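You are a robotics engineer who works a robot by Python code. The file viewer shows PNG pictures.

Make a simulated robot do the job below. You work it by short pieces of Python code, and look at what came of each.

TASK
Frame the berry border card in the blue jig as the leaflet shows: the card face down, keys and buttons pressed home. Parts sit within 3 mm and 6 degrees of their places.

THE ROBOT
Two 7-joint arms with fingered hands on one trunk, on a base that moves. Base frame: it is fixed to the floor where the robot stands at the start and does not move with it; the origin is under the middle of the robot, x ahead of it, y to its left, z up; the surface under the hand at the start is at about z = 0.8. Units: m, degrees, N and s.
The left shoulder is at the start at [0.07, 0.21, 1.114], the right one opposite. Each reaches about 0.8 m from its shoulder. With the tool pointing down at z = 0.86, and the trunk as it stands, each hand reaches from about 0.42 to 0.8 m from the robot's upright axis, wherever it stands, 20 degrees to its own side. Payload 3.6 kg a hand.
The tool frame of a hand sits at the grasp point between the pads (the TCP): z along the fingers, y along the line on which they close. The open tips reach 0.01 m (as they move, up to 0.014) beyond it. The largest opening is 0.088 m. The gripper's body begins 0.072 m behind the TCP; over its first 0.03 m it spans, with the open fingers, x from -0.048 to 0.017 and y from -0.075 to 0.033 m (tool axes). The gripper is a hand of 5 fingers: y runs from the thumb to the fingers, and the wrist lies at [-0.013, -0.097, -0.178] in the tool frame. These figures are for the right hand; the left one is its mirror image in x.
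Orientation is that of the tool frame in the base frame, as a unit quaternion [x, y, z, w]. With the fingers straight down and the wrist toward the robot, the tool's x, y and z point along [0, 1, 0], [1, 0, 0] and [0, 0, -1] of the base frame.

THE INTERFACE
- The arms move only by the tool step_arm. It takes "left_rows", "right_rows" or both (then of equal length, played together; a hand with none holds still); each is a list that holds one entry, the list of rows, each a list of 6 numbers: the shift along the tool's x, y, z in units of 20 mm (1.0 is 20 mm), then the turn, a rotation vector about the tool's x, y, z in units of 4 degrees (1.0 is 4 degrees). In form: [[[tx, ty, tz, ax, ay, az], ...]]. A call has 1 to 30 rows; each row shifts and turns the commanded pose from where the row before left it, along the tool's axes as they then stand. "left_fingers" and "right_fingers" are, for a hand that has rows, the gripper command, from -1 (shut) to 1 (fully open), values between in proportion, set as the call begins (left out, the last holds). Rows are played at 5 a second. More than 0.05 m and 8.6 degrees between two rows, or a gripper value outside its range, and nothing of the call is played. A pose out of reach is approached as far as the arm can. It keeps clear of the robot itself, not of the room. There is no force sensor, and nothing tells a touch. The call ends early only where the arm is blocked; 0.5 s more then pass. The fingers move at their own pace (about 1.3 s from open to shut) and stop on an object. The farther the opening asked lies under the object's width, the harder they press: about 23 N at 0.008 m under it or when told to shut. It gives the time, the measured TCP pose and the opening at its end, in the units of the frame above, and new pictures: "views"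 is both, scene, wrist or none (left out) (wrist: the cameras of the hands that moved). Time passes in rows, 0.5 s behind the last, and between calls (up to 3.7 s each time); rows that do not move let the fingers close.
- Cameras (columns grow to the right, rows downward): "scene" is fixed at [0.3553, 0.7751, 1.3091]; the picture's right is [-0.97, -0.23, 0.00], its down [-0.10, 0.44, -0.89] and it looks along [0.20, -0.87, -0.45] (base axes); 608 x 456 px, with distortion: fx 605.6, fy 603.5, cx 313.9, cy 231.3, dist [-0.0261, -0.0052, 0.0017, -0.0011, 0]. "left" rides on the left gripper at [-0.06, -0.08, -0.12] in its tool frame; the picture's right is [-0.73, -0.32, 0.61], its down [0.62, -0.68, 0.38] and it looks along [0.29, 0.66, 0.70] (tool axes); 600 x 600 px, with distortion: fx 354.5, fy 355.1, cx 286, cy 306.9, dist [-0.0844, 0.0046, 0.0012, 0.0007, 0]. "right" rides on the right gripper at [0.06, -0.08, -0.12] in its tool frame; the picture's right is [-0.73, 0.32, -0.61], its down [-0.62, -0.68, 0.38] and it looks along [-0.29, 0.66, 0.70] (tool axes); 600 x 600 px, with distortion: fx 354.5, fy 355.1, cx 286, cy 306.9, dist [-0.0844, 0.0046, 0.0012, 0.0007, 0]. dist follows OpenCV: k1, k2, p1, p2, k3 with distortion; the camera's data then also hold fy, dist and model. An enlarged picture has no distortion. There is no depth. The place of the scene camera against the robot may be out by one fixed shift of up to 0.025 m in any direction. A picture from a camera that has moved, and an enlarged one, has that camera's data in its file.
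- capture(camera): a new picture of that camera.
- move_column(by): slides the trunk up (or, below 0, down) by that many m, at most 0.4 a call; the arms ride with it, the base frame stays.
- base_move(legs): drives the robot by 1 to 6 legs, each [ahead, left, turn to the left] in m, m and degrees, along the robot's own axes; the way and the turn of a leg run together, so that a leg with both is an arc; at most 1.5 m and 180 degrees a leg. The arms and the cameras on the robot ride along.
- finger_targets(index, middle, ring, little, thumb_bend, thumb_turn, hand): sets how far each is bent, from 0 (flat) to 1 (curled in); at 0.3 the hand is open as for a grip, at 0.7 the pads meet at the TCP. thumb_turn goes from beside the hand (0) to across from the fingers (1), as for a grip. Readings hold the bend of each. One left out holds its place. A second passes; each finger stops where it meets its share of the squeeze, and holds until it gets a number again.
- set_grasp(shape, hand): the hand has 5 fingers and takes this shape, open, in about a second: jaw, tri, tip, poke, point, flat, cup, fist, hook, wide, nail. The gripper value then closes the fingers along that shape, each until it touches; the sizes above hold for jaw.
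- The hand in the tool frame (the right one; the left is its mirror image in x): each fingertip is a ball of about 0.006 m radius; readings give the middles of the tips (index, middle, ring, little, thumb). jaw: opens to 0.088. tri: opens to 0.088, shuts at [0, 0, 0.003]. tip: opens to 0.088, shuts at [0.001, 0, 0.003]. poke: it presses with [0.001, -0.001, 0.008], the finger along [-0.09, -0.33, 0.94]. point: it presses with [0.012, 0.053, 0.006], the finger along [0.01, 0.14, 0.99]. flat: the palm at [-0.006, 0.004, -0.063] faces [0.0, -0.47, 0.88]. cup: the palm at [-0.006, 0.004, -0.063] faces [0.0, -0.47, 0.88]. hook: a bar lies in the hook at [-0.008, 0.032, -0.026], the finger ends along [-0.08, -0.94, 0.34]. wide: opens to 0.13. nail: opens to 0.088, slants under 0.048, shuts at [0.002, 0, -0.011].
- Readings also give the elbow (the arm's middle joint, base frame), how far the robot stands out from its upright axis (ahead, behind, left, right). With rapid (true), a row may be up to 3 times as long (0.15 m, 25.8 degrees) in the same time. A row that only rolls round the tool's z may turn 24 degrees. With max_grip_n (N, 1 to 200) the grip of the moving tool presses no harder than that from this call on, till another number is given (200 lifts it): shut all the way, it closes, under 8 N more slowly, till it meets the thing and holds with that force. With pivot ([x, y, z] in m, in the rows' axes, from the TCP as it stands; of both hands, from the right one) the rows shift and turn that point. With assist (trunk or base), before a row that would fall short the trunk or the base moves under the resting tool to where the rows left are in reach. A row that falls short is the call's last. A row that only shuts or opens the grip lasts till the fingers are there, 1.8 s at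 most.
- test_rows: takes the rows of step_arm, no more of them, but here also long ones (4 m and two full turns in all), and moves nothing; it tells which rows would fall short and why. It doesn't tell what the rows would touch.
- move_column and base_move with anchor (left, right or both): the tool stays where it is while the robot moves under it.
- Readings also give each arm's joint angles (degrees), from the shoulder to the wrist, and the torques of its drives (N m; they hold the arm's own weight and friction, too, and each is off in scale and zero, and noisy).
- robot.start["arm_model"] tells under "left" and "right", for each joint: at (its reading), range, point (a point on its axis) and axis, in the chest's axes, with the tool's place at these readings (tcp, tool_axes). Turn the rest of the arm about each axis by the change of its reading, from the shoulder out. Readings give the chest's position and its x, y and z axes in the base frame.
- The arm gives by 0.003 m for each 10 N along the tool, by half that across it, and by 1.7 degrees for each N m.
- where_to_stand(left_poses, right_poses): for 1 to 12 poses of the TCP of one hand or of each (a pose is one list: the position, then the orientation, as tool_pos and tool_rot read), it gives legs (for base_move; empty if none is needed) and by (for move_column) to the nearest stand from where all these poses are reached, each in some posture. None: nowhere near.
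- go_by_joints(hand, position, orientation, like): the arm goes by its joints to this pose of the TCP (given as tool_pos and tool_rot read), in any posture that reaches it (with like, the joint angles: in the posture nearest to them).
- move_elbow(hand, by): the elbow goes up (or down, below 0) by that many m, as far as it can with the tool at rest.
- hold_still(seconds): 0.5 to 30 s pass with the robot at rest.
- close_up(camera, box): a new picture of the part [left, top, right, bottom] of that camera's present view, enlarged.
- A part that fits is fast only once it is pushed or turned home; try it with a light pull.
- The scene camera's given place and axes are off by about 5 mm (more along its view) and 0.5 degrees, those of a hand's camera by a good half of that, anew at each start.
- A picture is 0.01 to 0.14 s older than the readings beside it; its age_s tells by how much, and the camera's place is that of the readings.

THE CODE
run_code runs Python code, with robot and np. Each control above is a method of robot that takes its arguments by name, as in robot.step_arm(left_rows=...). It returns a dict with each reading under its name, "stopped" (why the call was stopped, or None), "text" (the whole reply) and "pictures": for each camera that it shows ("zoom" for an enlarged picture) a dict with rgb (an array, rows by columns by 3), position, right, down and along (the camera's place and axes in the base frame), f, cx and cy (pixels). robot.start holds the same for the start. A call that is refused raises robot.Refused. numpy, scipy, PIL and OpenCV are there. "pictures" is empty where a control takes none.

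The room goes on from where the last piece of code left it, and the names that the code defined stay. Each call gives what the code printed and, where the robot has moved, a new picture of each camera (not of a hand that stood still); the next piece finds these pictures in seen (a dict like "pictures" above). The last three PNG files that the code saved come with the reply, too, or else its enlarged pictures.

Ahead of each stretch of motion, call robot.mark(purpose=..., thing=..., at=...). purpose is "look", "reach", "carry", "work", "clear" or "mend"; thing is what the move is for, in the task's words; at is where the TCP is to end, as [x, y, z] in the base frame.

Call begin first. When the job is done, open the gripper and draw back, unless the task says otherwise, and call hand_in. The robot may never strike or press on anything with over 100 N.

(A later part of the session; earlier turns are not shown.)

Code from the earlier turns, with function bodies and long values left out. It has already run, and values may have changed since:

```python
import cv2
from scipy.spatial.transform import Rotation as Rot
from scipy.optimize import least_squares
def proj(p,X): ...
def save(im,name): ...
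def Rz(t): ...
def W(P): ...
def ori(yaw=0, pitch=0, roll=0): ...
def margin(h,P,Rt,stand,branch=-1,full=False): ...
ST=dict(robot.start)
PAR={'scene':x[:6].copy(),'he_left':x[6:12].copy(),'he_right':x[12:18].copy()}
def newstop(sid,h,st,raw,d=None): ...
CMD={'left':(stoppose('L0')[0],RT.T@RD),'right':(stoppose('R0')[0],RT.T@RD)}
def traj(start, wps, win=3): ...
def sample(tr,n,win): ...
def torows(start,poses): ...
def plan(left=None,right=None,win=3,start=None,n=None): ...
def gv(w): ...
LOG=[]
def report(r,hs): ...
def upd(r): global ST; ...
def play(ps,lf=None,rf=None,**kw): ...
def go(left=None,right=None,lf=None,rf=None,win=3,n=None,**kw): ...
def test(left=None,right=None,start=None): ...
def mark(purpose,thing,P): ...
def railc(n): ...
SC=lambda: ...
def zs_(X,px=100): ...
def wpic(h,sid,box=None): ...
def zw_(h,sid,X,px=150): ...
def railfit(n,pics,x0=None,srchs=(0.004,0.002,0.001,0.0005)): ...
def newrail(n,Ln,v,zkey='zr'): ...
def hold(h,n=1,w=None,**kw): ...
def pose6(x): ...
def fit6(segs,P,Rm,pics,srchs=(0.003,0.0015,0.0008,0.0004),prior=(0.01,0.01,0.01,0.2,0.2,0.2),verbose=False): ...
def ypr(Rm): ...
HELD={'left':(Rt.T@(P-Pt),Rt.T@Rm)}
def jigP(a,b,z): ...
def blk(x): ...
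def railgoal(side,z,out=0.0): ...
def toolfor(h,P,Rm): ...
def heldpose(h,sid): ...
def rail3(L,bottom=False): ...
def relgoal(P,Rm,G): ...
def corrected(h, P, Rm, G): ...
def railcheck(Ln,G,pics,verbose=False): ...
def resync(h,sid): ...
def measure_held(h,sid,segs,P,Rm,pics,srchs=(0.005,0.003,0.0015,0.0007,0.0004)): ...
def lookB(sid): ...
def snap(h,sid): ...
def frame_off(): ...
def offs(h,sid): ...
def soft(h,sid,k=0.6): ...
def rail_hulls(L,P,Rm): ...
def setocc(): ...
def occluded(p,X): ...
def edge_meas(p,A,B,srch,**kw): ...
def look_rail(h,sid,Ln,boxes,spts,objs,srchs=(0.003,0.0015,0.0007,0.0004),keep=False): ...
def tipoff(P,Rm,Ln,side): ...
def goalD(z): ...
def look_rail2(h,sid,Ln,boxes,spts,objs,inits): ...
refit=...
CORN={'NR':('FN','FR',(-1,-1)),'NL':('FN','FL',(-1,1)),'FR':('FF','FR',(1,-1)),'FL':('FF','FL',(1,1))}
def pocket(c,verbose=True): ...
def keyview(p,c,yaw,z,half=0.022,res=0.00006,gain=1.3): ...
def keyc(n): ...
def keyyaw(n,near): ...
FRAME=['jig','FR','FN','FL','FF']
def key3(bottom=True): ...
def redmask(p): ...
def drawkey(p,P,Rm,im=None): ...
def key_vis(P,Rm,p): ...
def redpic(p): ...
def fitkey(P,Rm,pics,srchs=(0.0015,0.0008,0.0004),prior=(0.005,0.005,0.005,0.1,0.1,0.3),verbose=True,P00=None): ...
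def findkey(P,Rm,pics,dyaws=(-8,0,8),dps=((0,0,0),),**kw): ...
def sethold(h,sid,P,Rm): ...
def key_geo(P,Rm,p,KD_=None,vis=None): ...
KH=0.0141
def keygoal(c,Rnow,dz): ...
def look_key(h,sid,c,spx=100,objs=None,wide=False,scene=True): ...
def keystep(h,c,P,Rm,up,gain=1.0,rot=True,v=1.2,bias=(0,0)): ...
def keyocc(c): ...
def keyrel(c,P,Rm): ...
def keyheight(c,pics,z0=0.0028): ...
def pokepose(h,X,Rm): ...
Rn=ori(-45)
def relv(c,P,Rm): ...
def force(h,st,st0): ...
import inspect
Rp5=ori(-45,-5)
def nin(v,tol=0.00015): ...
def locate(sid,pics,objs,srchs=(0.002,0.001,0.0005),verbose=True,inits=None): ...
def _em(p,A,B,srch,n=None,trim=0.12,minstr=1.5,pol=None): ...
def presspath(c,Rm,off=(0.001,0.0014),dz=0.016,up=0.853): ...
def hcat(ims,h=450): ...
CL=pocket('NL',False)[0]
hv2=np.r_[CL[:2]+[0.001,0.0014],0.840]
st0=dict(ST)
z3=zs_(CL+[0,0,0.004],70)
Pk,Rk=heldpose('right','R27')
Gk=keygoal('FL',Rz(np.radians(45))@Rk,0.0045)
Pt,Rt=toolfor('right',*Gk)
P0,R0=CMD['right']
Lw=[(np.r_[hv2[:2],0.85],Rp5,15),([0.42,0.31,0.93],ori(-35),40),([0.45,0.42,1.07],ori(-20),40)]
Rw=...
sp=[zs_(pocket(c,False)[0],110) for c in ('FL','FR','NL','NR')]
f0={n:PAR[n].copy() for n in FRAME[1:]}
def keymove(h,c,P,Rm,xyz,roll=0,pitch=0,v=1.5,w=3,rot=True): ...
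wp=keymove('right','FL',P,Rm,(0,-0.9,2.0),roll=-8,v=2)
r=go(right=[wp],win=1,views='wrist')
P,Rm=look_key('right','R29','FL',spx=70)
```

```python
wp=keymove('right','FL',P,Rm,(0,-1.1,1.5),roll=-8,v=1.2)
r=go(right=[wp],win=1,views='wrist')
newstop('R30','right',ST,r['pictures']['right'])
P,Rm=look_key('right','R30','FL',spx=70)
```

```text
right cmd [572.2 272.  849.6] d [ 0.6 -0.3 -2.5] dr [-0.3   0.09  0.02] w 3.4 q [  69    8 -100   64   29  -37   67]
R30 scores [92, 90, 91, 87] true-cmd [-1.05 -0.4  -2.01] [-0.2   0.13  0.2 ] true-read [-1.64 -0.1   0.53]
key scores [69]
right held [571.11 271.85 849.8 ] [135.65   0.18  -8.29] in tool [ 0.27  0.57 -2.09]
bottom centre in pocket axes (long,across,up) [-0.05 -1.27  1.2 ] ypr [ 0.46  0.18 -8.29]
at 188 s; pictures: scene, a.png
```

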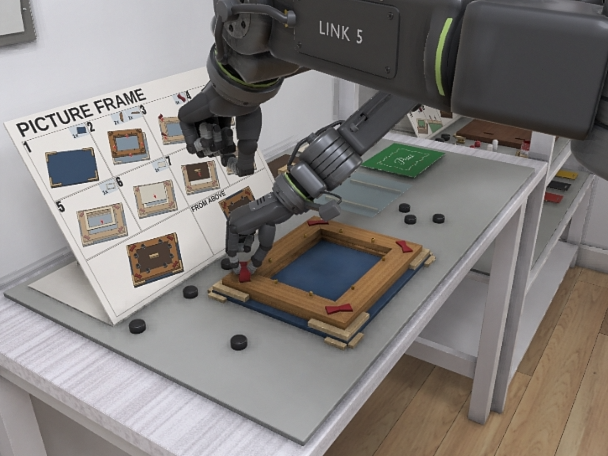

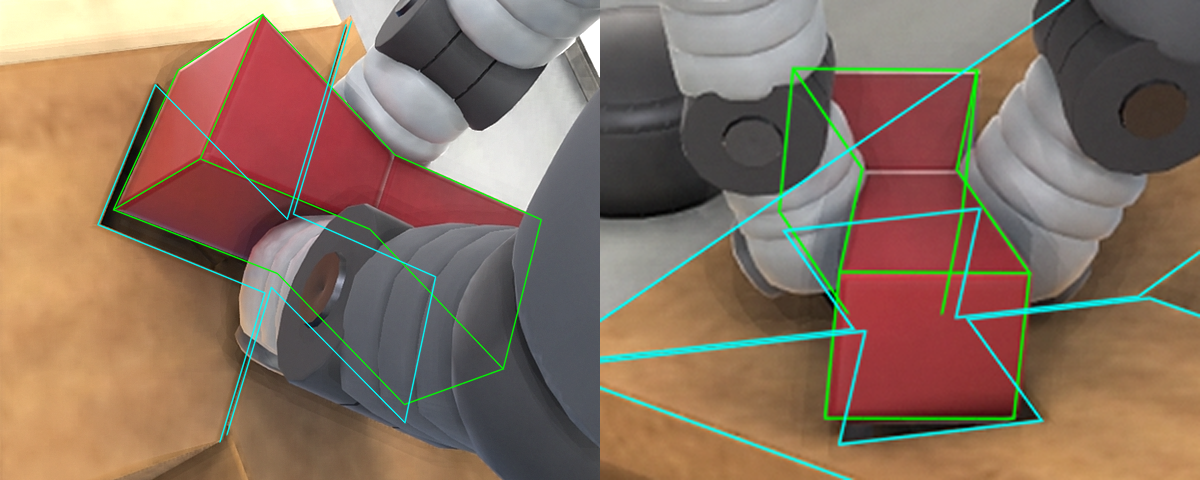

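```python
w1=keymove('right','FL',P,Rm,(0,-1.27,-0.1),v=1.3,rot=False); w2=keymove('right','FL',P,Rm,(0,1.0,-0.1),v=1.0,rot=False)
r=go(right=[w1,w2],win=1,views='wrist')
newstop('R31','right',ST,r['pictures']['right'])
f0={n:PAR[n].copy() for n in FRAME[1:]}
sp=[zs_(pocket(c,False)[0],110) for c in ('FL','FR','NL','NR')]
refit(FRAME[1:],sp); print({n:np.round((PAR[n]-f0[n])*1000,2) for n in f0})
for c in CORN: pocket(c)
P,Rm=look_key('right','R31','FL',spx=70)
```

```text
right cmd [570.6 270.4 848.3] d [-1.  -0.3 -1.7] dr [-0.3   0.09  0.02] w 4.1 q [  68    8 -100   64   28  -37   67]
{'FR': array([-0.11, -0.02, -0.12]), 'FN': array([-0.01, -0.04,  0.09]), 'FL': array([ 0.06, -0.06, -1.09]), 'FF': array([-0.28, -0.23,  4.09])}
NR [410.63  65.92 834.65] shear -0.71 gap 0.35
NL [409.45 271.62 834.65] shear 0.20 gap 0.12
FR [572.66  66.99 834.65] shear -0.54 gap 0.74
FL [571.3  272.17 834.65] shear -0.30 gap 0.08
R31 scores [83, 82, 78, 83] true-cmd [-0.99 -0.24 -1.66] [-0.19  0.18  0.2 ] true-read [0.04 0.04 0.08]
key scores [71]
right held [570.31 271.13 848.95] [134.64   0.22  -6.85] in tool [ 0.24  1.62 -1.97]
bottom centre in pocket axes (long,across,up) [-0.11 -0.25  0.3 ] ypr [-0.56  0.22 -6.85]
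at 189 s; pictures: scene, a.png
```

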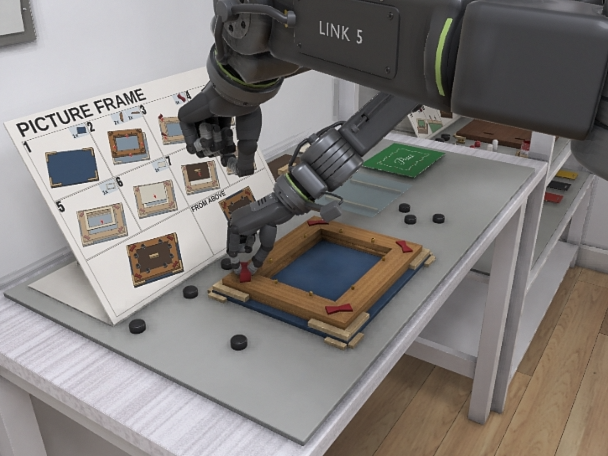

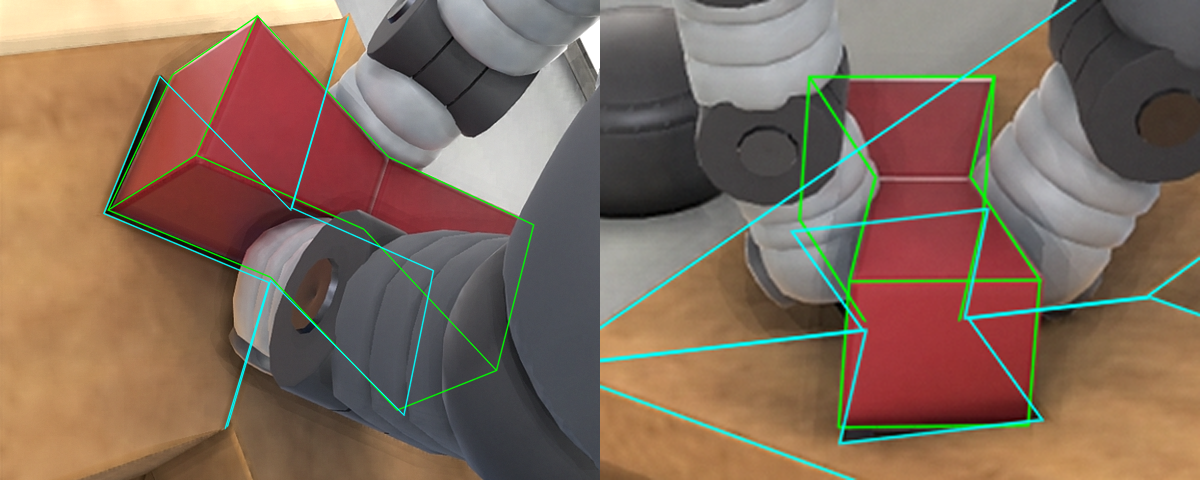

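```python
w1=keymove('right','FL',P,Rm,(0,0.2,-0.6),roll=-2,v=0.8,w=2.5); w2=keymove('right','FL',P,Rm,(0,0.2,-2.5),roll=0,v=1.0,w=2.5)
r=go(right=[w1,w2],win=1,views='wrist')
newstop('R32','right',ST,r['pictures']['right'])
P,Rm=look_key('right','R32','FL',spx=70)
```

```text
right cmd [571.4 271.3 845.7] d [-0.9  0.   0.6] dr [-0.39 -0.13  0.02] w 4.4 q [  71    5 -102   58   44  -38   56]
R32 scores [79, 71, 72, 69] true-cmd [-1.51 -0.33 -0.28] [-0.28 -0.07  0.08] true-read [-0.64 -0.38 -0.9 ]
key scores [62]
right held [570.74 271.66 847.85] [134.89   1.17  -4.46] in tool [-0.04  1.34 -2.34]
bottom centre in pocket axes (long,across,up) [-0.26 -0.34 -0.86] ypr [-0.31  1.17 -4.46]
at 190 s; pictures: scene, right, a.png
```

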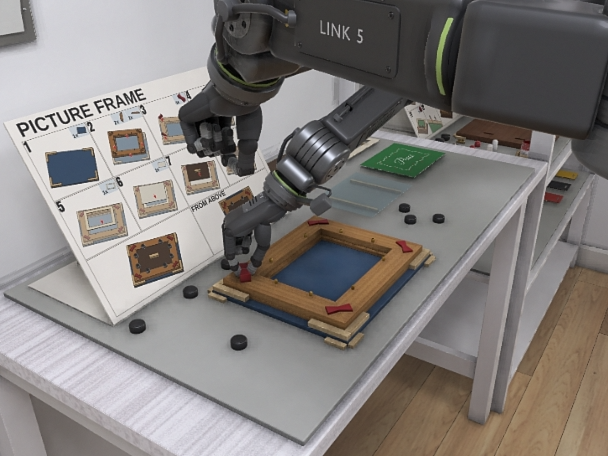

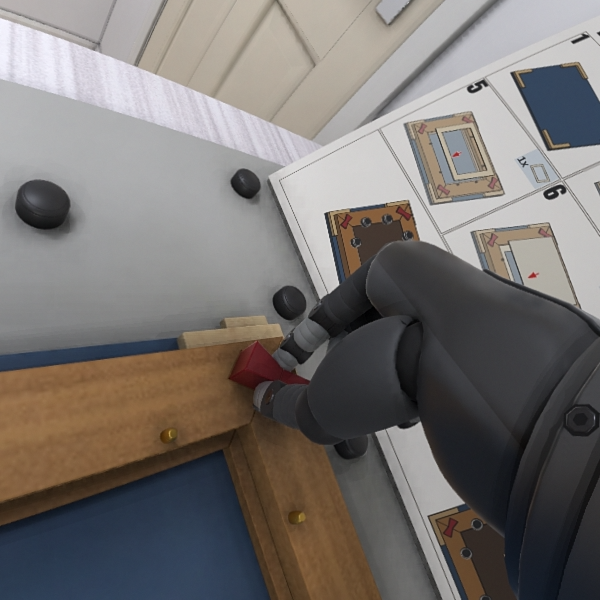

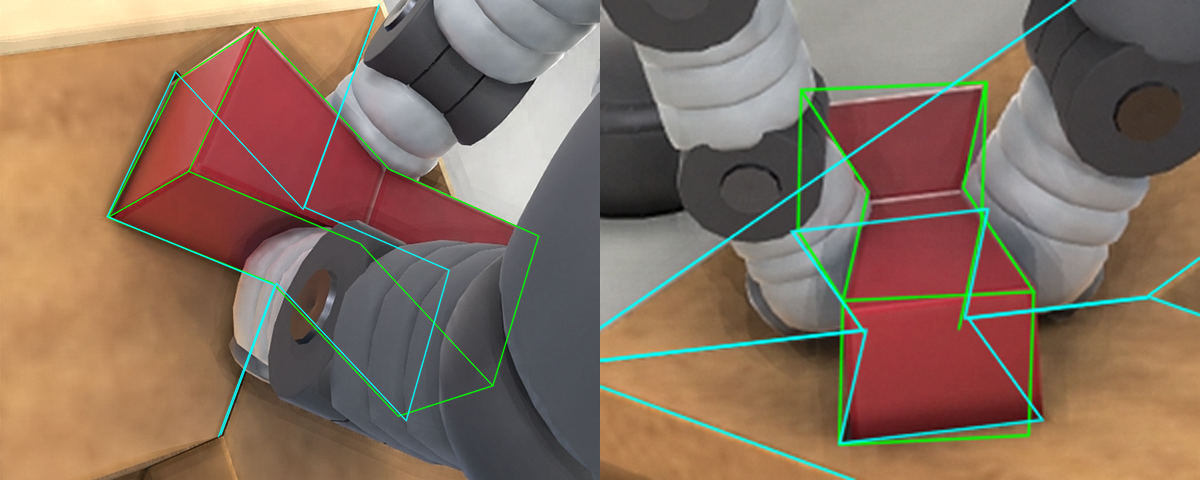

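```python
P0,R0=CMD['right']
mark('clear','fourth key',P0+[0,0,0.002])
r=play({'right':[(P0+[0,0,0.0004],R0),(P0+[0,0,0.0015],R0)]},rf=0.019,views='wrist')
newstop('R33','right',ST,r['pictures']['right'])
Cf=pocket('FL',False)[0]
z=zs_(Cf+[0,0,0.005],60); z2=zw_('right','R33',Cf+[0,0,0.004],120)
save(hcat([z2['rgb'],z['rgb']],500),'a.png')
```

```text
right cmd [571.4 271.3 847.2] d [-1.7 -0.8 -0.1] dr [-0.47  0.    0.02] w 21.4 q [  71    5 -101   59   45  -38   56]
at 192 s; pictures: scene, right, a.png
```

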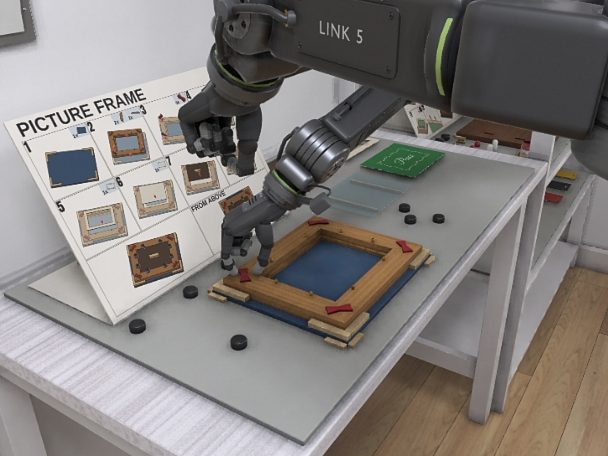

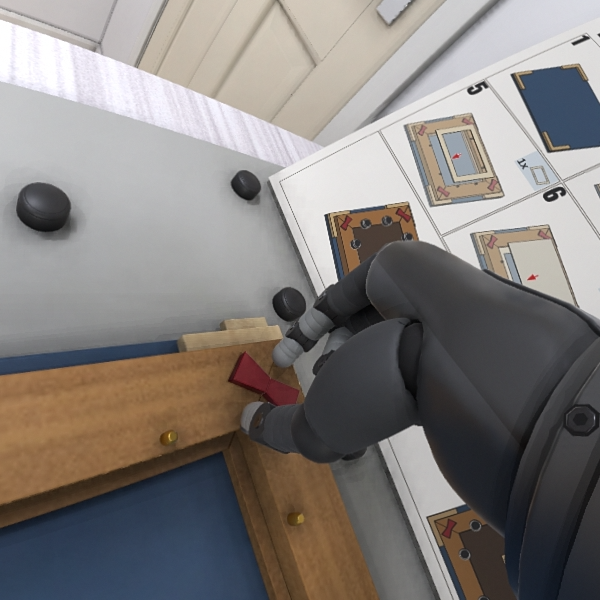

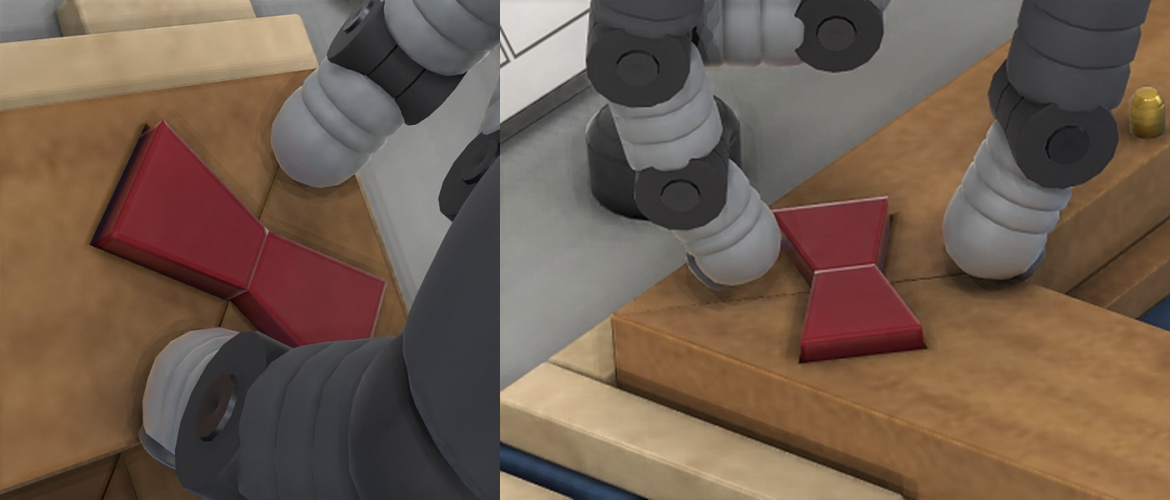

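```python
print(PAR['glass'],PAR['mat'],PAR['card'],PAR['back'])
for cm,st in LOG:
    pass
TIP0={'right':np.array([[0.005,0.049,0.002],[0,-0.05,0.001]]),'left':np.array([[-0.005,0.049,0.002],[0,-0.05,0.001]])}
for st in [robot.start]+[s for _,s in LOG]:
    for h in ('left','right'):
        if st[h+'_shape'] in('tip','nail') and st[h+'_width']>0.05: print(h,st[h+'_shape'],st[h+'_width'],st[h+'_fingertips'])
RB=np.array([0.0057,0.0067])
def edgepose(h,ctr,yaw,half,out,roll,tp=None,dz=(0,0)):
    # both tips beside the sheet's short edge; ctr = sheet centre (mid plane), out = gap between balls and edge
    tp=TIP0[h] if tp is None else tp; s=1 if h=='left' else -1; Rg=Rz(yaw)
    def res(x):
        Rm=ori(x[3],x[4],-s*roll); X=(x[:3]+tp@Rm.T-ctr)@Rg
        return np.r_[s*X[:,1]-half-RB-out,X[:,2]-np.array(dz),X[:,0].mean()]
    x=least_squares(res,np.r_[ctr+[0,s*half,0],0,0],x_scale=[1e-3]*3+[1,1]).x
    return x[:3],ori(x[3],x[4],-s*roll)
g=PAR['glass']; gc=np.array([g[0],g[1],g[2]-0.001]); jc=jigP(0,0,0.8415)
GP={h:edgepose(h,gc,g[3],g[5]/2,0,20) for h in ('left','right')}; GQ={h:edgepose(h,jc,PAR['jig'][3],g[5]/2,0,20) for h in ('left','right')}
for h in GP: print(h,GP[h][0],ypr(GP[h][1]),GQ[h][0], margin(h,*GP[h],(0,0,19.2,1.222)), margin(h,*GQ[h],(0,0,19.2,1.222)))
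print(ST['chest position'],ST['trunk travel left (down, up)'])
for h in ('left','right'): print([ (j['range']) for j in robot.start['arm_model'][h]['joints']] if 'joints' in robot.start['arm_model'][h] else robot.start['arm_model'][h].keys())
```

```text
[ 0.5876 -0.1245  0.8178  0.0043  0.1312  0.1757] [ 0.7747 -0.3442  0.8173  0.0032  0.1327  0.176 ] [ 0.6029 -0.3431  0.8168  0.003   0.1325  0.1758] [ 0.7723 -0.125   0.8226  0.0036  0.1316  0.1754]
left [ 0.5876 -0.0276  0.8173] [  92.74   20.   -179.53] [0.4913 0.2667 0.8421] 8.623415178513369 51.067387438307534
right [ 0.5884 -0.2215  0.8173] [  87.75  -20.   -179.53] [0.492  0.0728 0.8421] 48.64442974607664 19.83823536853683
[0.0039, 0.0014, 1.2272] [-0.761, 0.179]
dict_keys(['at', 'range', 'point', 'axis', 'slides', 'tcp', 'tool_axes'])
dict_keys(['at', 'range', 'point', 'axis', 'slides', 'tcp', 'tool_axes'])
at 192 s; pictures: none, as the robot has not moved
```

```python
P0,R0=CMD['right']; Cf=pocket('FL',False)[0]; hv=np.r_[Cf[:2]+[0.001,0.0008],0.841]
HR=edgepose('right',gc+[0,0,0.03],g[3],g[5]/2,0.008,20)
Rw=[(P0+[0,0,0.025],R0,15),([0.565,0.20,0.90],ori(33,0,3),40),([0.58,-0.17,0.895],ori(3,0,18),45),(HR[0],HR[1],25)]
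Lw=[([0.47,0.40,1.03],ori(-25),12),(hv+[-0.01,0.012,0.04],Rp5,30),(hv,Rp5,12)]
test(left=Lw,right=Rw)
mark('reach','fourth key (left hand) and glass (right hand)',hv)
r=play({'right':plan(right=Rw[:1],win=1)['right']})
r=go(left=Lw,right=Rw[1:],rf=0.088,views='both',max_grip_n=200)
newstop('L43','left',ST,r['pictures']['left']); newstop('R34','right',ST,r['pictures']['right'])
z2=zw_('left','L43',Cf+[0,0,0.003],130); z3=zs_(Cf+[0,0,0.004],70)
save(hcat([z2['rgb'],z3['rgb']]),'a.png'); print(ST['right_fingertips'])
```

```text
every row is in reach
left fingertips at the last pose, as now bent (base frame): [[0.629, 0.065, 0.852], [0.638, 0.071, 0.89], [0.65, 0.077, 0.896], [0.659, 0.082, 0.901], [0.627, 0.072, 0.853]]
right fingertips at the last pose, as now bent (base frame): [[0.495, -0.414, 0.844], [0.471, -0.428, 0.882], [0.464, -0.442, 0.884], [0.458, -0.451, 0.886], [0.464, -0.403, 0.844]]
right cmd [571.4 271.3 872.2] d [-1.7  0.6 -2.8] dr [-0.33  0.08  0.13] w 20.2 q [  74    6 -100   63   46  -41   56]
left cmd [572.3 273.  841. ] d [ 0.6 -0.3 -2.1] dr [-0.04 -0.27  0.1 ] w 0.0 q [ 69  16 -90  47 102 -46 -44]
right cmd [ 588.4 -229.5  847.3] d [ 2.3  0.7 -0.1] dr [-0.38  0.08  0.22] w 77.0 q [ 61  81 -98 100  38 -20  84]
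[[0.0013, 0.0491, 0.0019], [-0.0069, -0.0036, -0.0401], [-0.0212, -0.0053, -0.0468], [-0.0307, -0.0067, -0.0523], [-0.0007, -0.0511, 0.0007]]
at 198 s; pictures: scene, right, left, a.png
```

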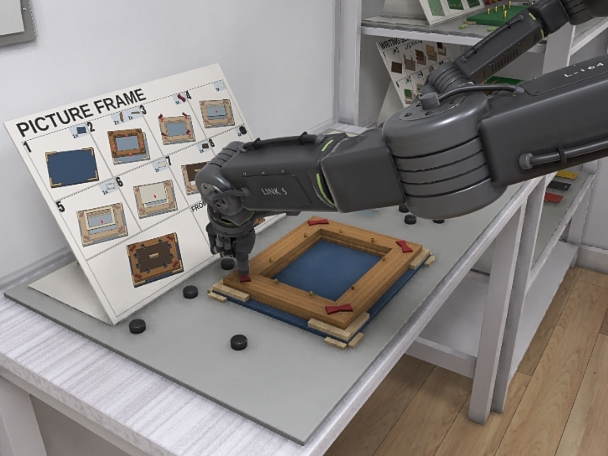

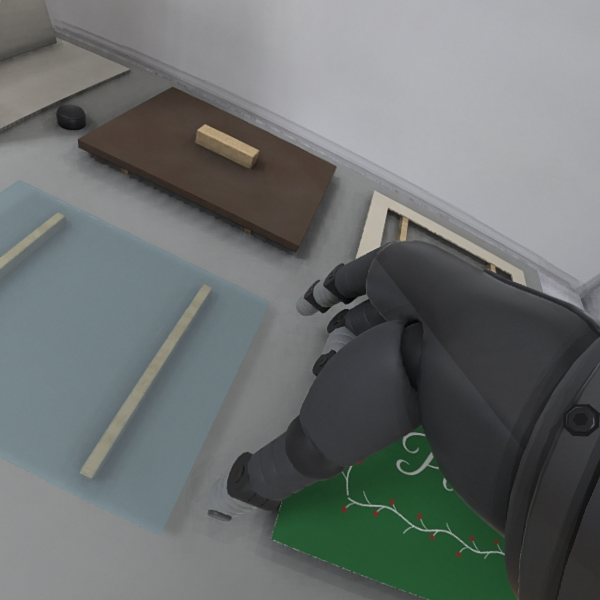

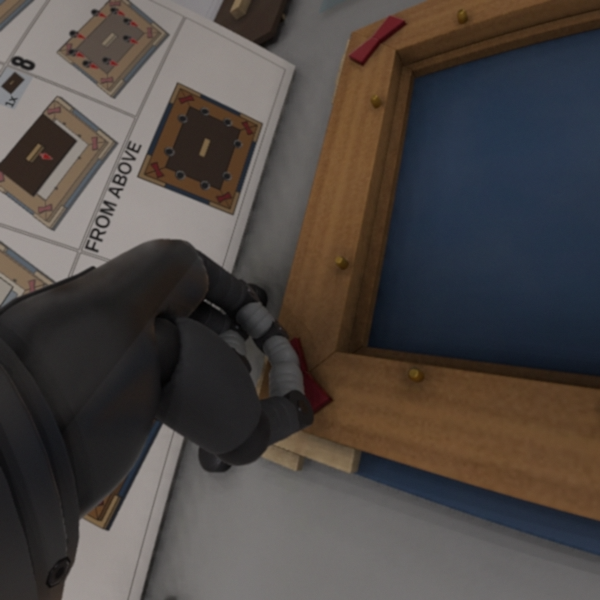

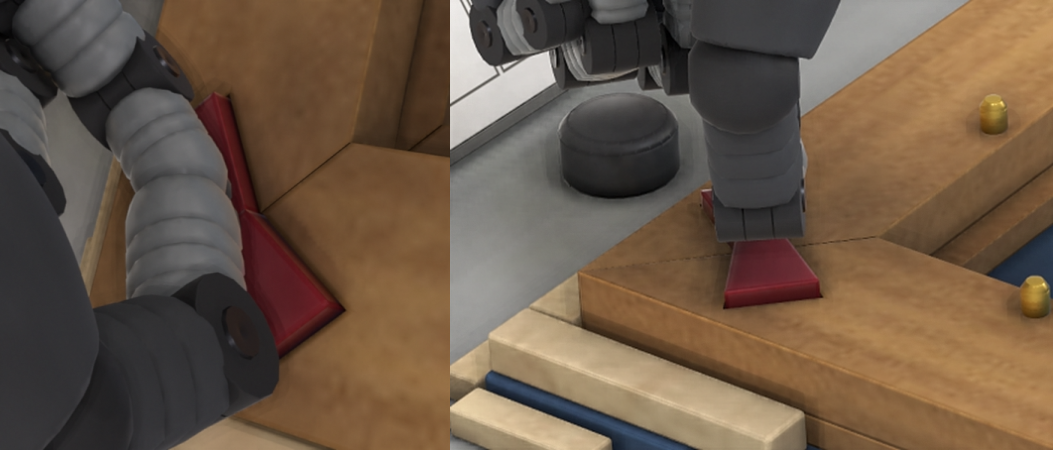

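```python
hv[:2]+=[-0.0005,-0.0005]
mark('work','fourth key',np.r_[hv[:2],0.830]); st0=dict(ST)
r=go(left=[(np.r_[hv[:2],0.8300],Rp5,5),(np.r_[hv[:2],0.8145],Rp5,6)],win=1); print(force('left',ST,st0)[0])
z3=zs_(Cf+[0,0,0.004],70)
r=go(left=[(np.r_[hv[:2],0.832],Rp5,9),(np.r_[hv[:2],0.846],Rn,7)],win=1)
r=hold('left',3,0.042,views='wrist'); newstop('L44','left',ST,r['pictures']['left'])
seen_w=set()
for _,s in LOG:
    if s['left_shape']=='nail' and round(s['left_width'],3) not in seen_w:
        seen_w.add(round(s['left_width'],3)); print(s['left_width'],s['left_fingertips'][0],s['left_fingertips'][4])
z2=zw_('left','L44',Cf+[0,0,0.003],200); z4=zs_(Cf+[0,0,0.004],70)
save(hcat([z3['rgb'],z2['rgb'],z4['rgb']]),'a.png')
```

```text
left cmd [571.8 272.5 814.5] d [ 0.1 -1.  16.8] dr [-0.59 -0.89  0.21] w 0.2 q [ 67  14 -88  41 103 -47 -49]
[-0.763   4.9969 37.5502]
left cmd [571.8 272.5 846. ] d [-0.4 -0.6  0.4] dr [-0.    0.    0.08] w 0.4 q [ 69  20 -89  51 105 -43 -47]
left cmd [571.8 272.5 846. ] d [-0.5 -0.8  0.6] dr [-0.16  0.04  0.08] w 42.0 q [ 68  20 -89  51 105 -43 -47]
0.0261 [-0.002, 0.0163, -0.0117] [-0.0007, -0.0206, -0.0113]
0.0194 [-0.002, 0.0155, -0.0107] [-0.0021, -0.0165, -0.0119]
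0.004 [-0.0029, 0.007, -0.0098] [-0.002, -0.0112, -0.0108]
0.0033 [-0.0029, 0.007, -0.0098] [-0.002, -0.0112, -0.0108]
0.0055 [-0.0027, 0.0052, -0.0116] [-0.0019, -0.0105, -0.012]
0.0 [-0.0031, 0.0035, -0.0111] [-0.0011, -0.0059, -0.0113]
0.0023 [-0.0044, 0.0005, -0.0128] [-0.002, -0.0063, -0.0152]
0.0181 [-0.0022, 0.0169, -0.0102] [-0.0013, -0.0153, -0.0115]
0.0137 [-0.0021, 0.0125, -0.0105] [-0.0023, -0.0144, -0.0114]
0.0011 [-0.0032, 0.0007, -0.0135] [-0.0023, -0.0068, -0.0139]
0.042 [-0.0013, 0.027, -0.0116] [0.0, -0.0279, -0.0105]
at 203 s; pictures: scene, left, a.png
```

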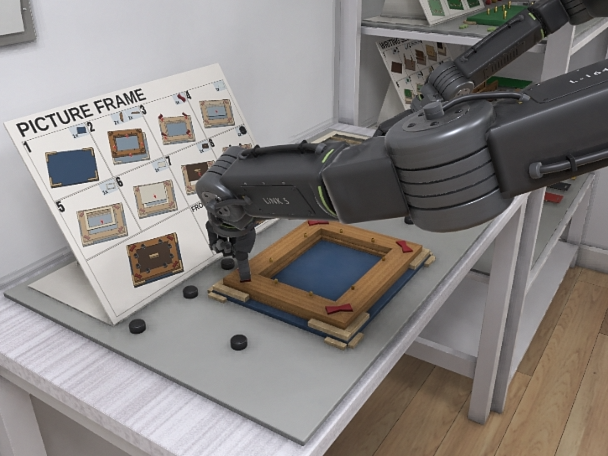

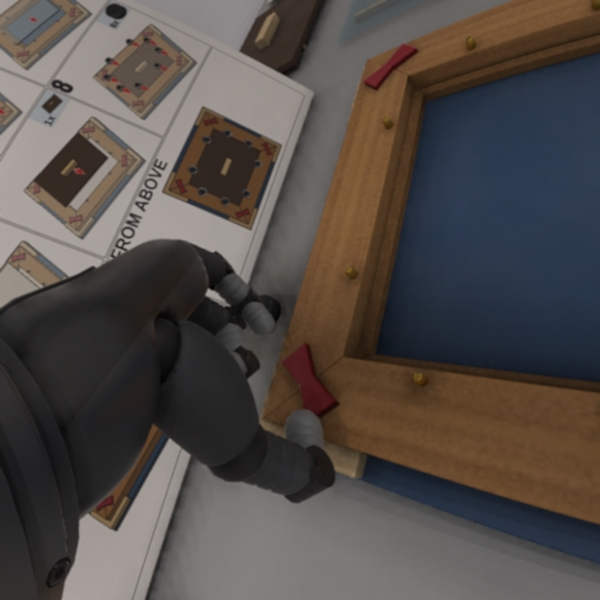

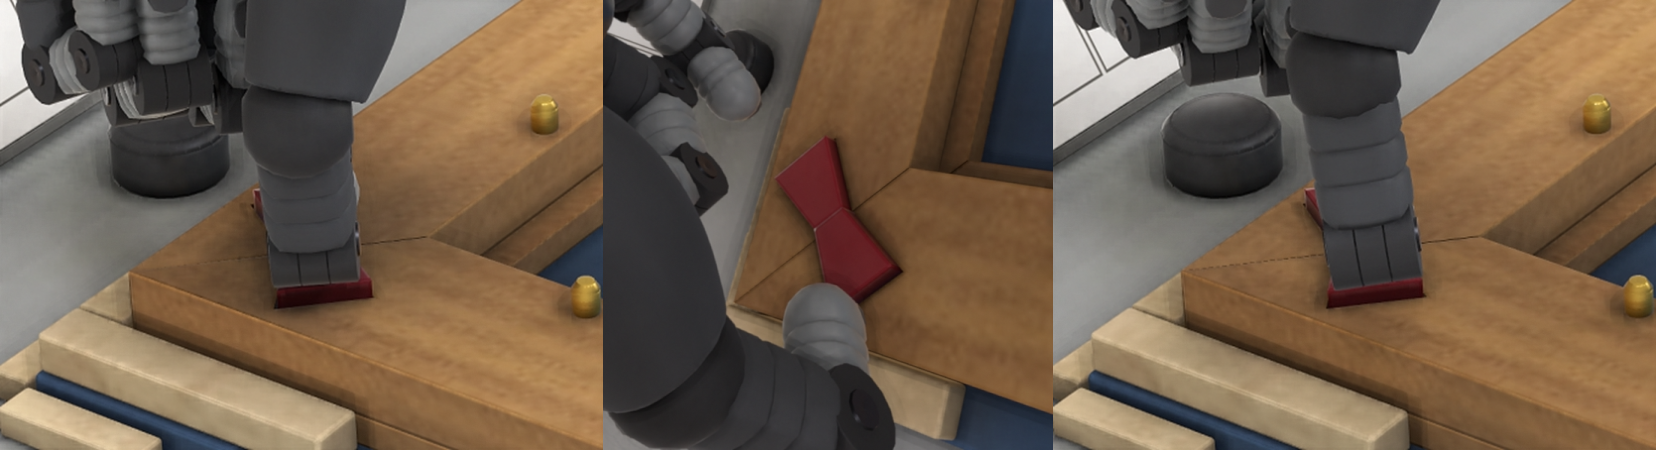

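```python
pp=np.r_[Cf[:2]+[0.0008,0.0008],0.8308]
mark('work','fourth key',pp+[0,0,0.002])
r=go(left=[(pp+[0,0,0.004],Rn,6),(pp,Rn,2)],win=1)
zA=zs_(Cf+[0,0,0.004],60)
r=hold('left',2,0.0,max_grip_n=1.5,views='wrist'); newstop('L45','left',ST,r['pictures']['left']); wB=wpic('left','L45',[250,310,370,430]); st0=dict(ST)
r=go(left=[(pp+[0,0,0.0025],Rn,1.3)],win=1,views='wrist'); newstop('L46','left',ST,r['pictures']['left']); wC=wpic('left','L46',[250,310,370,430])
print(force('left',ST,st0)[0])
zC=zs_(Cf+[0,0,0.004],60)
save(np.vstack([hcat([wB['rgb'],zA['rgb']]),hcat([wC['rgb'],zC['rgb']])]),'a.png')
```

```text
left cmd [572.1 273.  830.8] d [ 0.7 -0.2 -0.1] dr [-0.16  0.04  0.08] w 42.0 q [ 67  18 -88  48 106 -43 -50]
left cmd [572.1 273.  830.8] d [ 0.7 -0.4 -0.1] dr [-0.16  0.04  0.08] w 31.6 q [ 67  18 -88  48 106 -43 -50]
left cmd [572.1 273.  833.3] d [ 0.5 -0.7  0.3] dr [-0.16  0.04  0.08] w 28.8 q [ 67  19 -88  48 106 -43 -49]
[-0.0972  1.0571 -2.191 ]
at 207 s; pictures: scene, left, a.png
```

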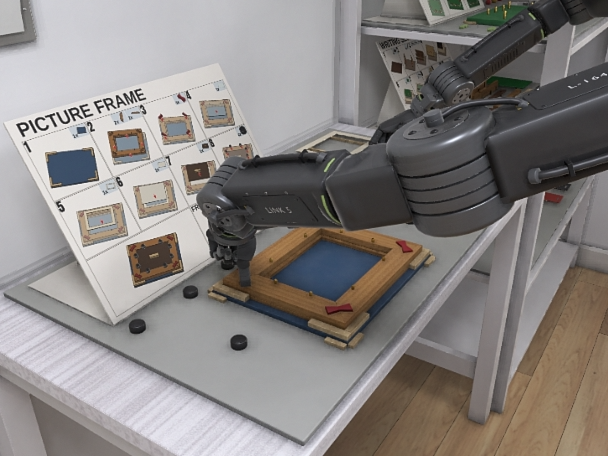

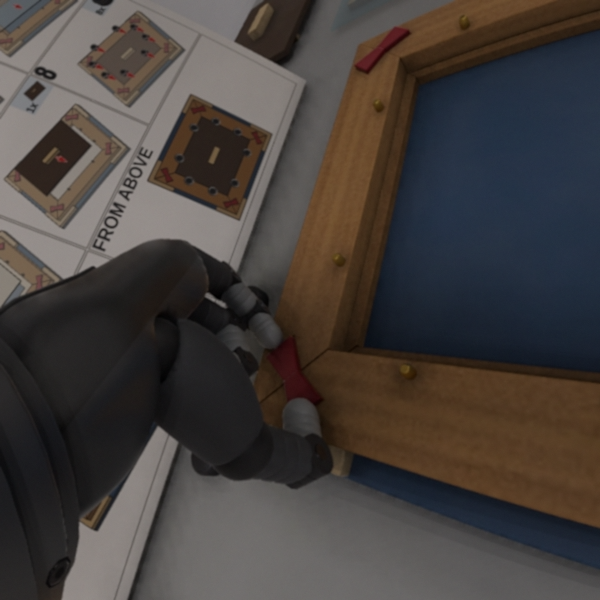

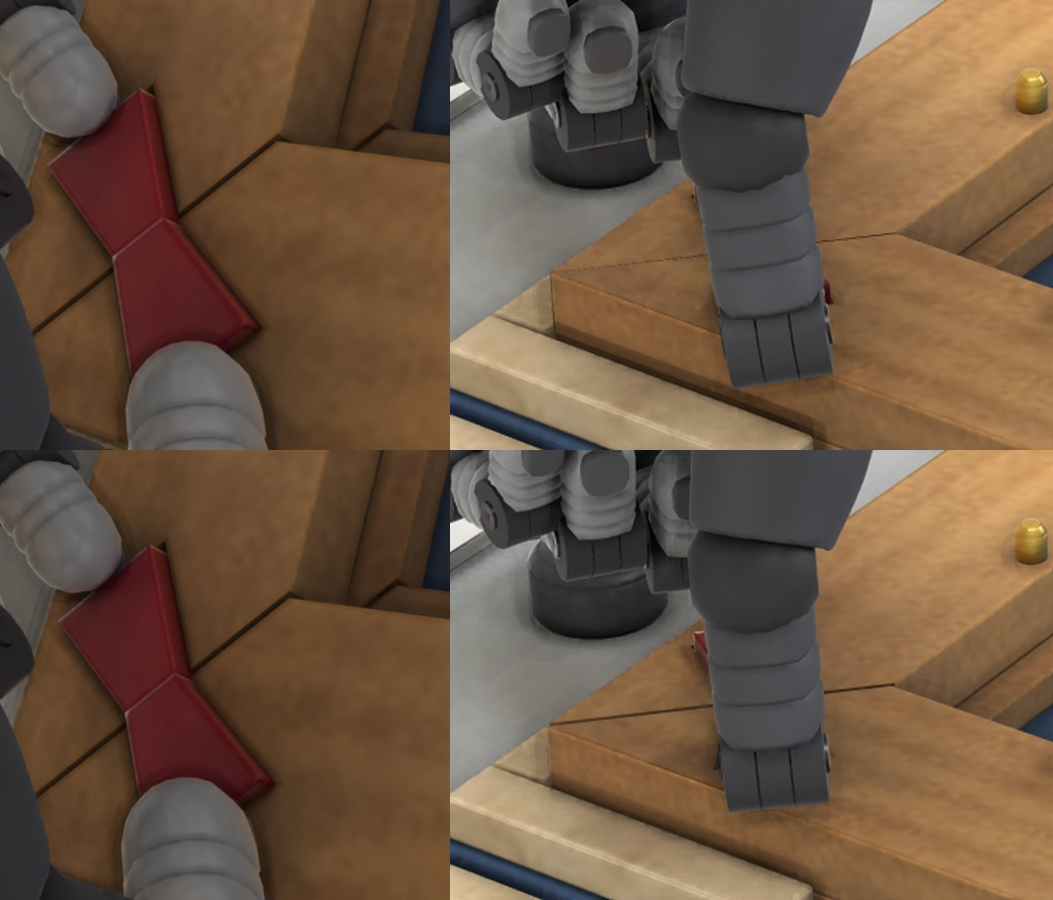

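```python
wC=wpic('left','L46',[255,325,355,425]); wD=wpic('left','L46',[280,370,340,430])
def br(p,g=1.8): return np.clip(p['rgb']*g,0,255).astype(np.uint8)
u=proj(z2,W(Cf+[0,0,0.003]))[0].astype(int)
A=cv2.resize(br(z2)[u[1]-130:u[1]+130,u[0]-130:u[0]+130],(600,600),interpolation=cv2.INTER_CUBIC)
save(np.vstack([hcat([A,br(wB)],600),hcat([br(wC),br(wD)],600)]),'a.png')
print(ST['left_fingertips'],LOG[-2][1]['left_fingertips'],LOG[-3][1]['left_fingertips'])
for y in (45,30,-135): print(y,margin('left',np.r_[Cf[:2],0.831],ori(y),(0,0,19.2,1.227),full=True)[:2])
```

```text
[[-0.0004, 0.0181, -0.0102], [0.0069, -0.0031, -0.0421], [0.0211, -0.0061, -0.0481], [0.0299, -0.007, -0.0527], [-0.0004, -0.0232, -0.0111]] [[-0.0011, 0.0204, -0.0098], [0.0069, -0.0031, -0.0421], [0.0211, -0.0061, -0.0481], [0.0305, -0.0067, -0.0528], [-0.0005, -0.0246, -0.011]] [[-0.0013, 0.027, -0.0116], [0.0079, -0.0026, -0.0406], [0.0201, -0.0061, -0.0467], [0.0304, -0.0073, -0.051], [0.0, -0.0279, -0.0105]]
45 (np.float64(22.7864571049096), array([  81.3008,    6.6447, -122.38  ,   60.9789,   55.1023,  -58.2135,  104.4548]))
30 (np.float64(28.514244946788693), array([  78.324 ,   13.2697, -114.9525,   65.9964,   46.6475,  -52.4858,   91.0648]))
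-135 (-99, None)
at 209 s; pictures: a.png
```

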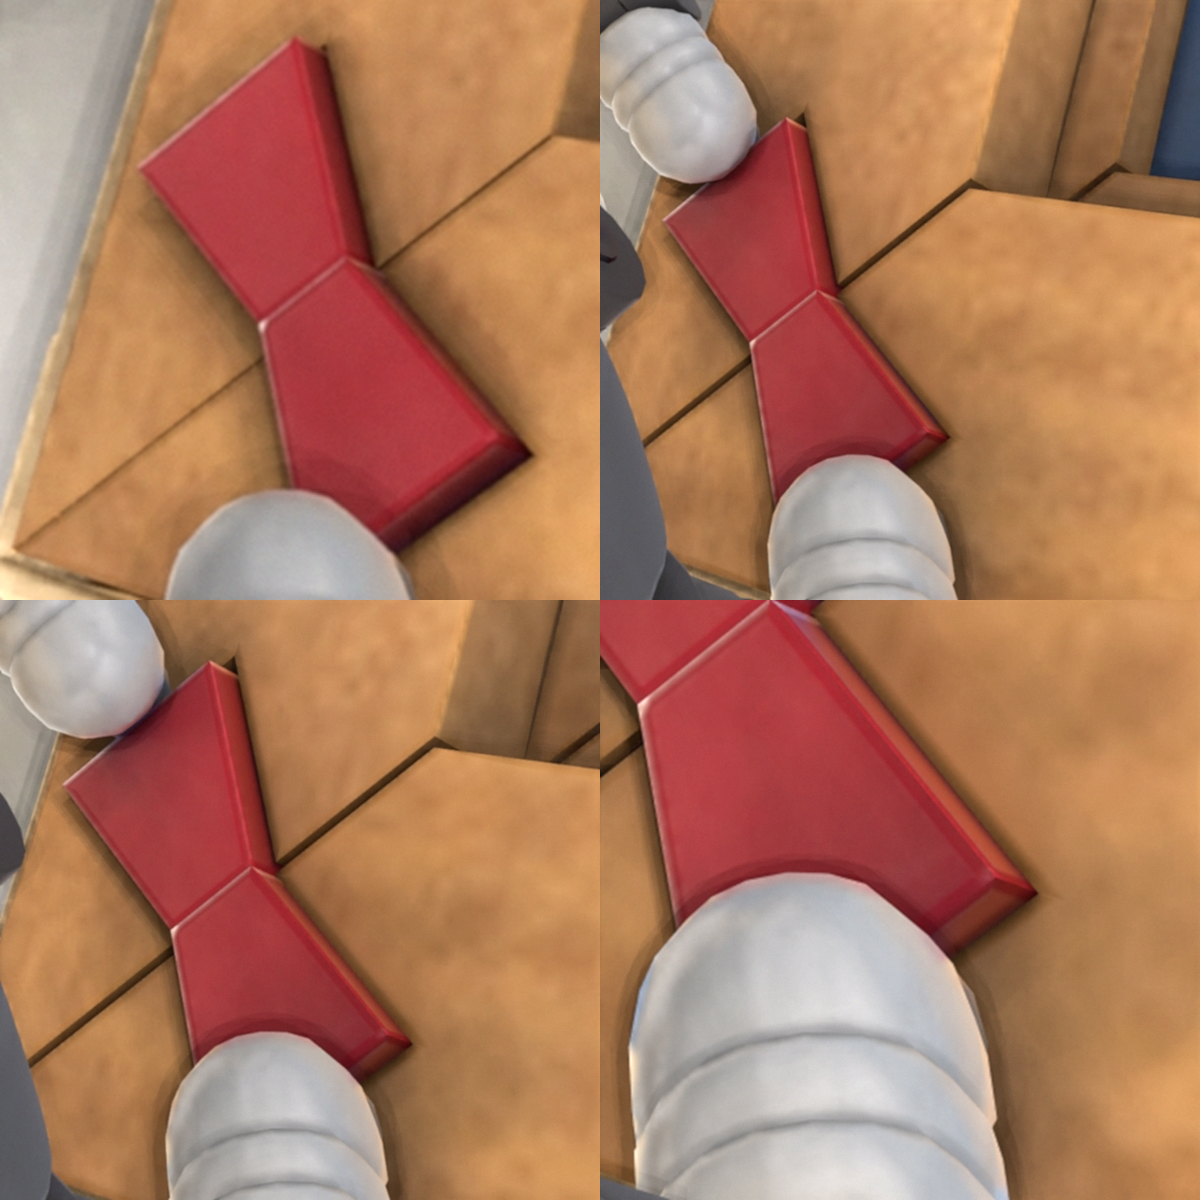

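```python
r=play({'left':[(pp+[0,0,0.0025],Rn)]*2},lf=0.042,max_grip_n=3.5)
pp2=pp+[-0.0010,0.0010,0.0001]
r=go(left=[(pp2,Rn,1.5)],win=1)
r=hold('left',2,0.0,views='wrist'); newstop('L47','left',ST,r['pictures']['left']); wB=wpic('left','L47',[250,310,370,430]); st0=dict(ST)
r=go(left=[(pp2+[0,0,0.0022],Rn,1.1)],win=1,views='wrist'); newstop('L48','left',ST,r['pictures']['left']); wC=wpic('left','L48',[250,310,370,430])
print(force('left',ST,st0)[0])
zC=zs_(Cf+[0,0,0.004],60)
save(hcat([br(wB),br(wC),zC['rgb']],550),'a.png')
```

```text
left cmd [572.1 273.  833.3] d [ 0.4 -0.7  0.3] dr [-0.16  0.04  0.08] w 41.2 q [ 67  19 -88  48 106 -43 -49]
left cmd [571.1 274.  830.9] d [ 0.2  0.7 -1.5] dr [-0.16  0.04  0.08] w 41.2 q [ 67  19 -87  48 106 -43 -50]
left cmd [571.1 274.  830.9] d [ 0.4  0.9 -1.7] dr [-0.16  0.04  0.08] w 29.6 q [ 67  19 -87  48 106 -43 -50]
left cmd [571.1 274.  833.1] d [ 0.3 -0.2 -0.9] dr [-0.16  0.04  0.08] w 29.2 q [ 67  19 -87  48 105 -43 -49]
[-1.4152  0.3117 -2.1578]
at 216 s; pictures: scene, a.png
```

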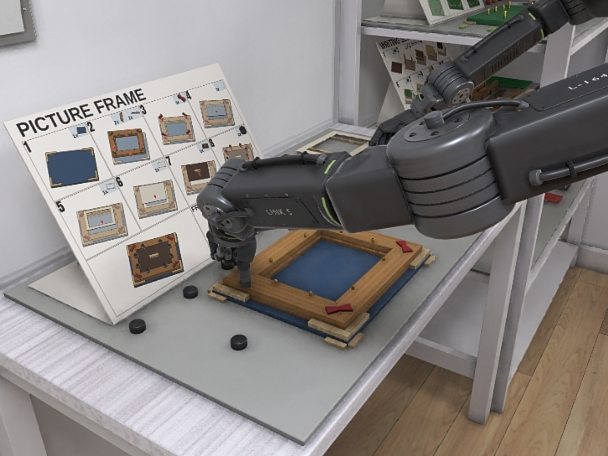

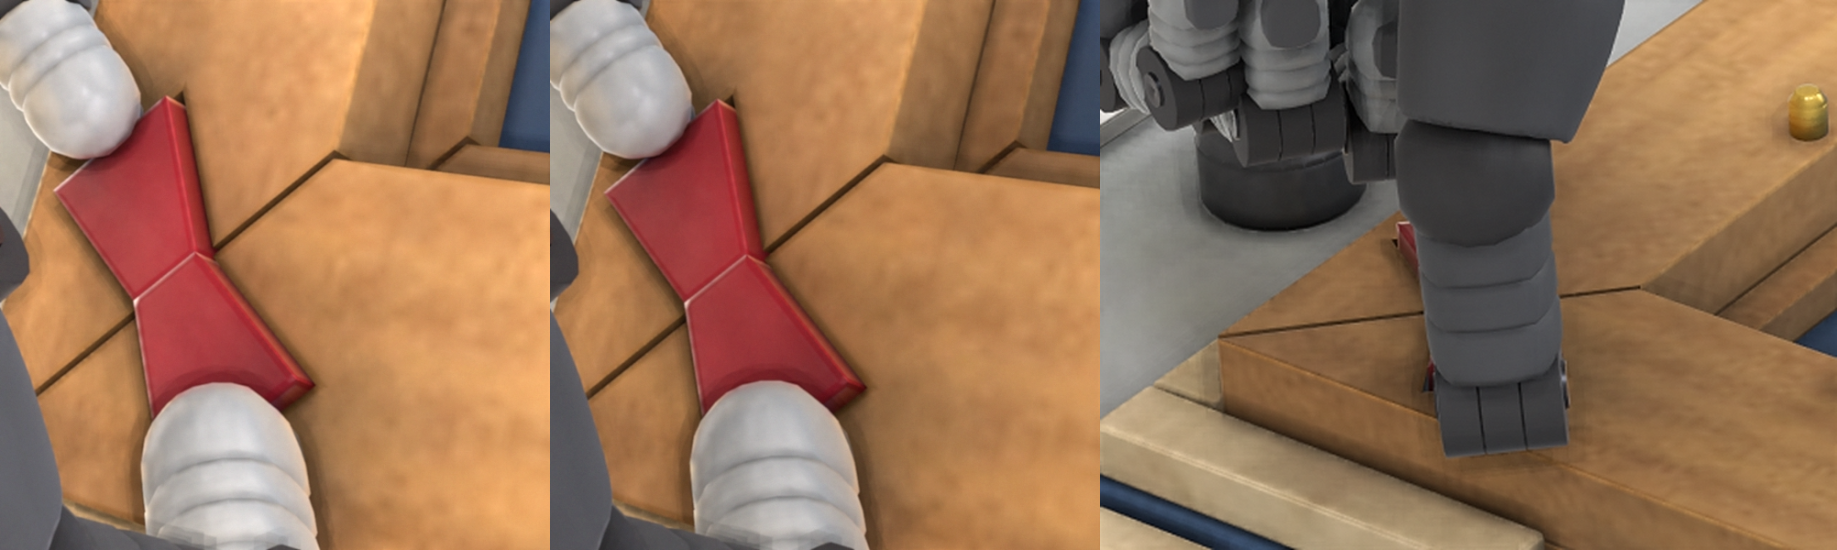

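```python
r=go(left=[(pp2+[0,0,0.0044],Rn,1.1)],win=1,views='wrist'); newstop('L49','left',ST,r['pictures']['left']); wD=wpic('left','L49',[250,310,370,430])
print(force('left',ST,st0)[0],ST['left_fingertips'])
zD=zs_(Cf+[0,0,0.004],60)
save(hcat([br(wC),br(wD),zD['rgb']],550),'a.png')
```

```text
left cmd [571.1 274.  835.3] d [-0.7  0.4 -0.5] dr [-0.1  -0.06  0.08] w 29.0 q [ 67  19 -87  49 105 -43 -49]
[ 0.5455 -1.0754 -3.6595] [[-0.0023, 0.0205, -0.0112], [0.0074, -0.0031, -0.0456], [0.0204, -0.0051, -0.0511], [0.0313, -0.0074, -0.0559], [-0.0018, -0.021, -0.0118]]
at 219 s; pictures: scene, left, a.png
```

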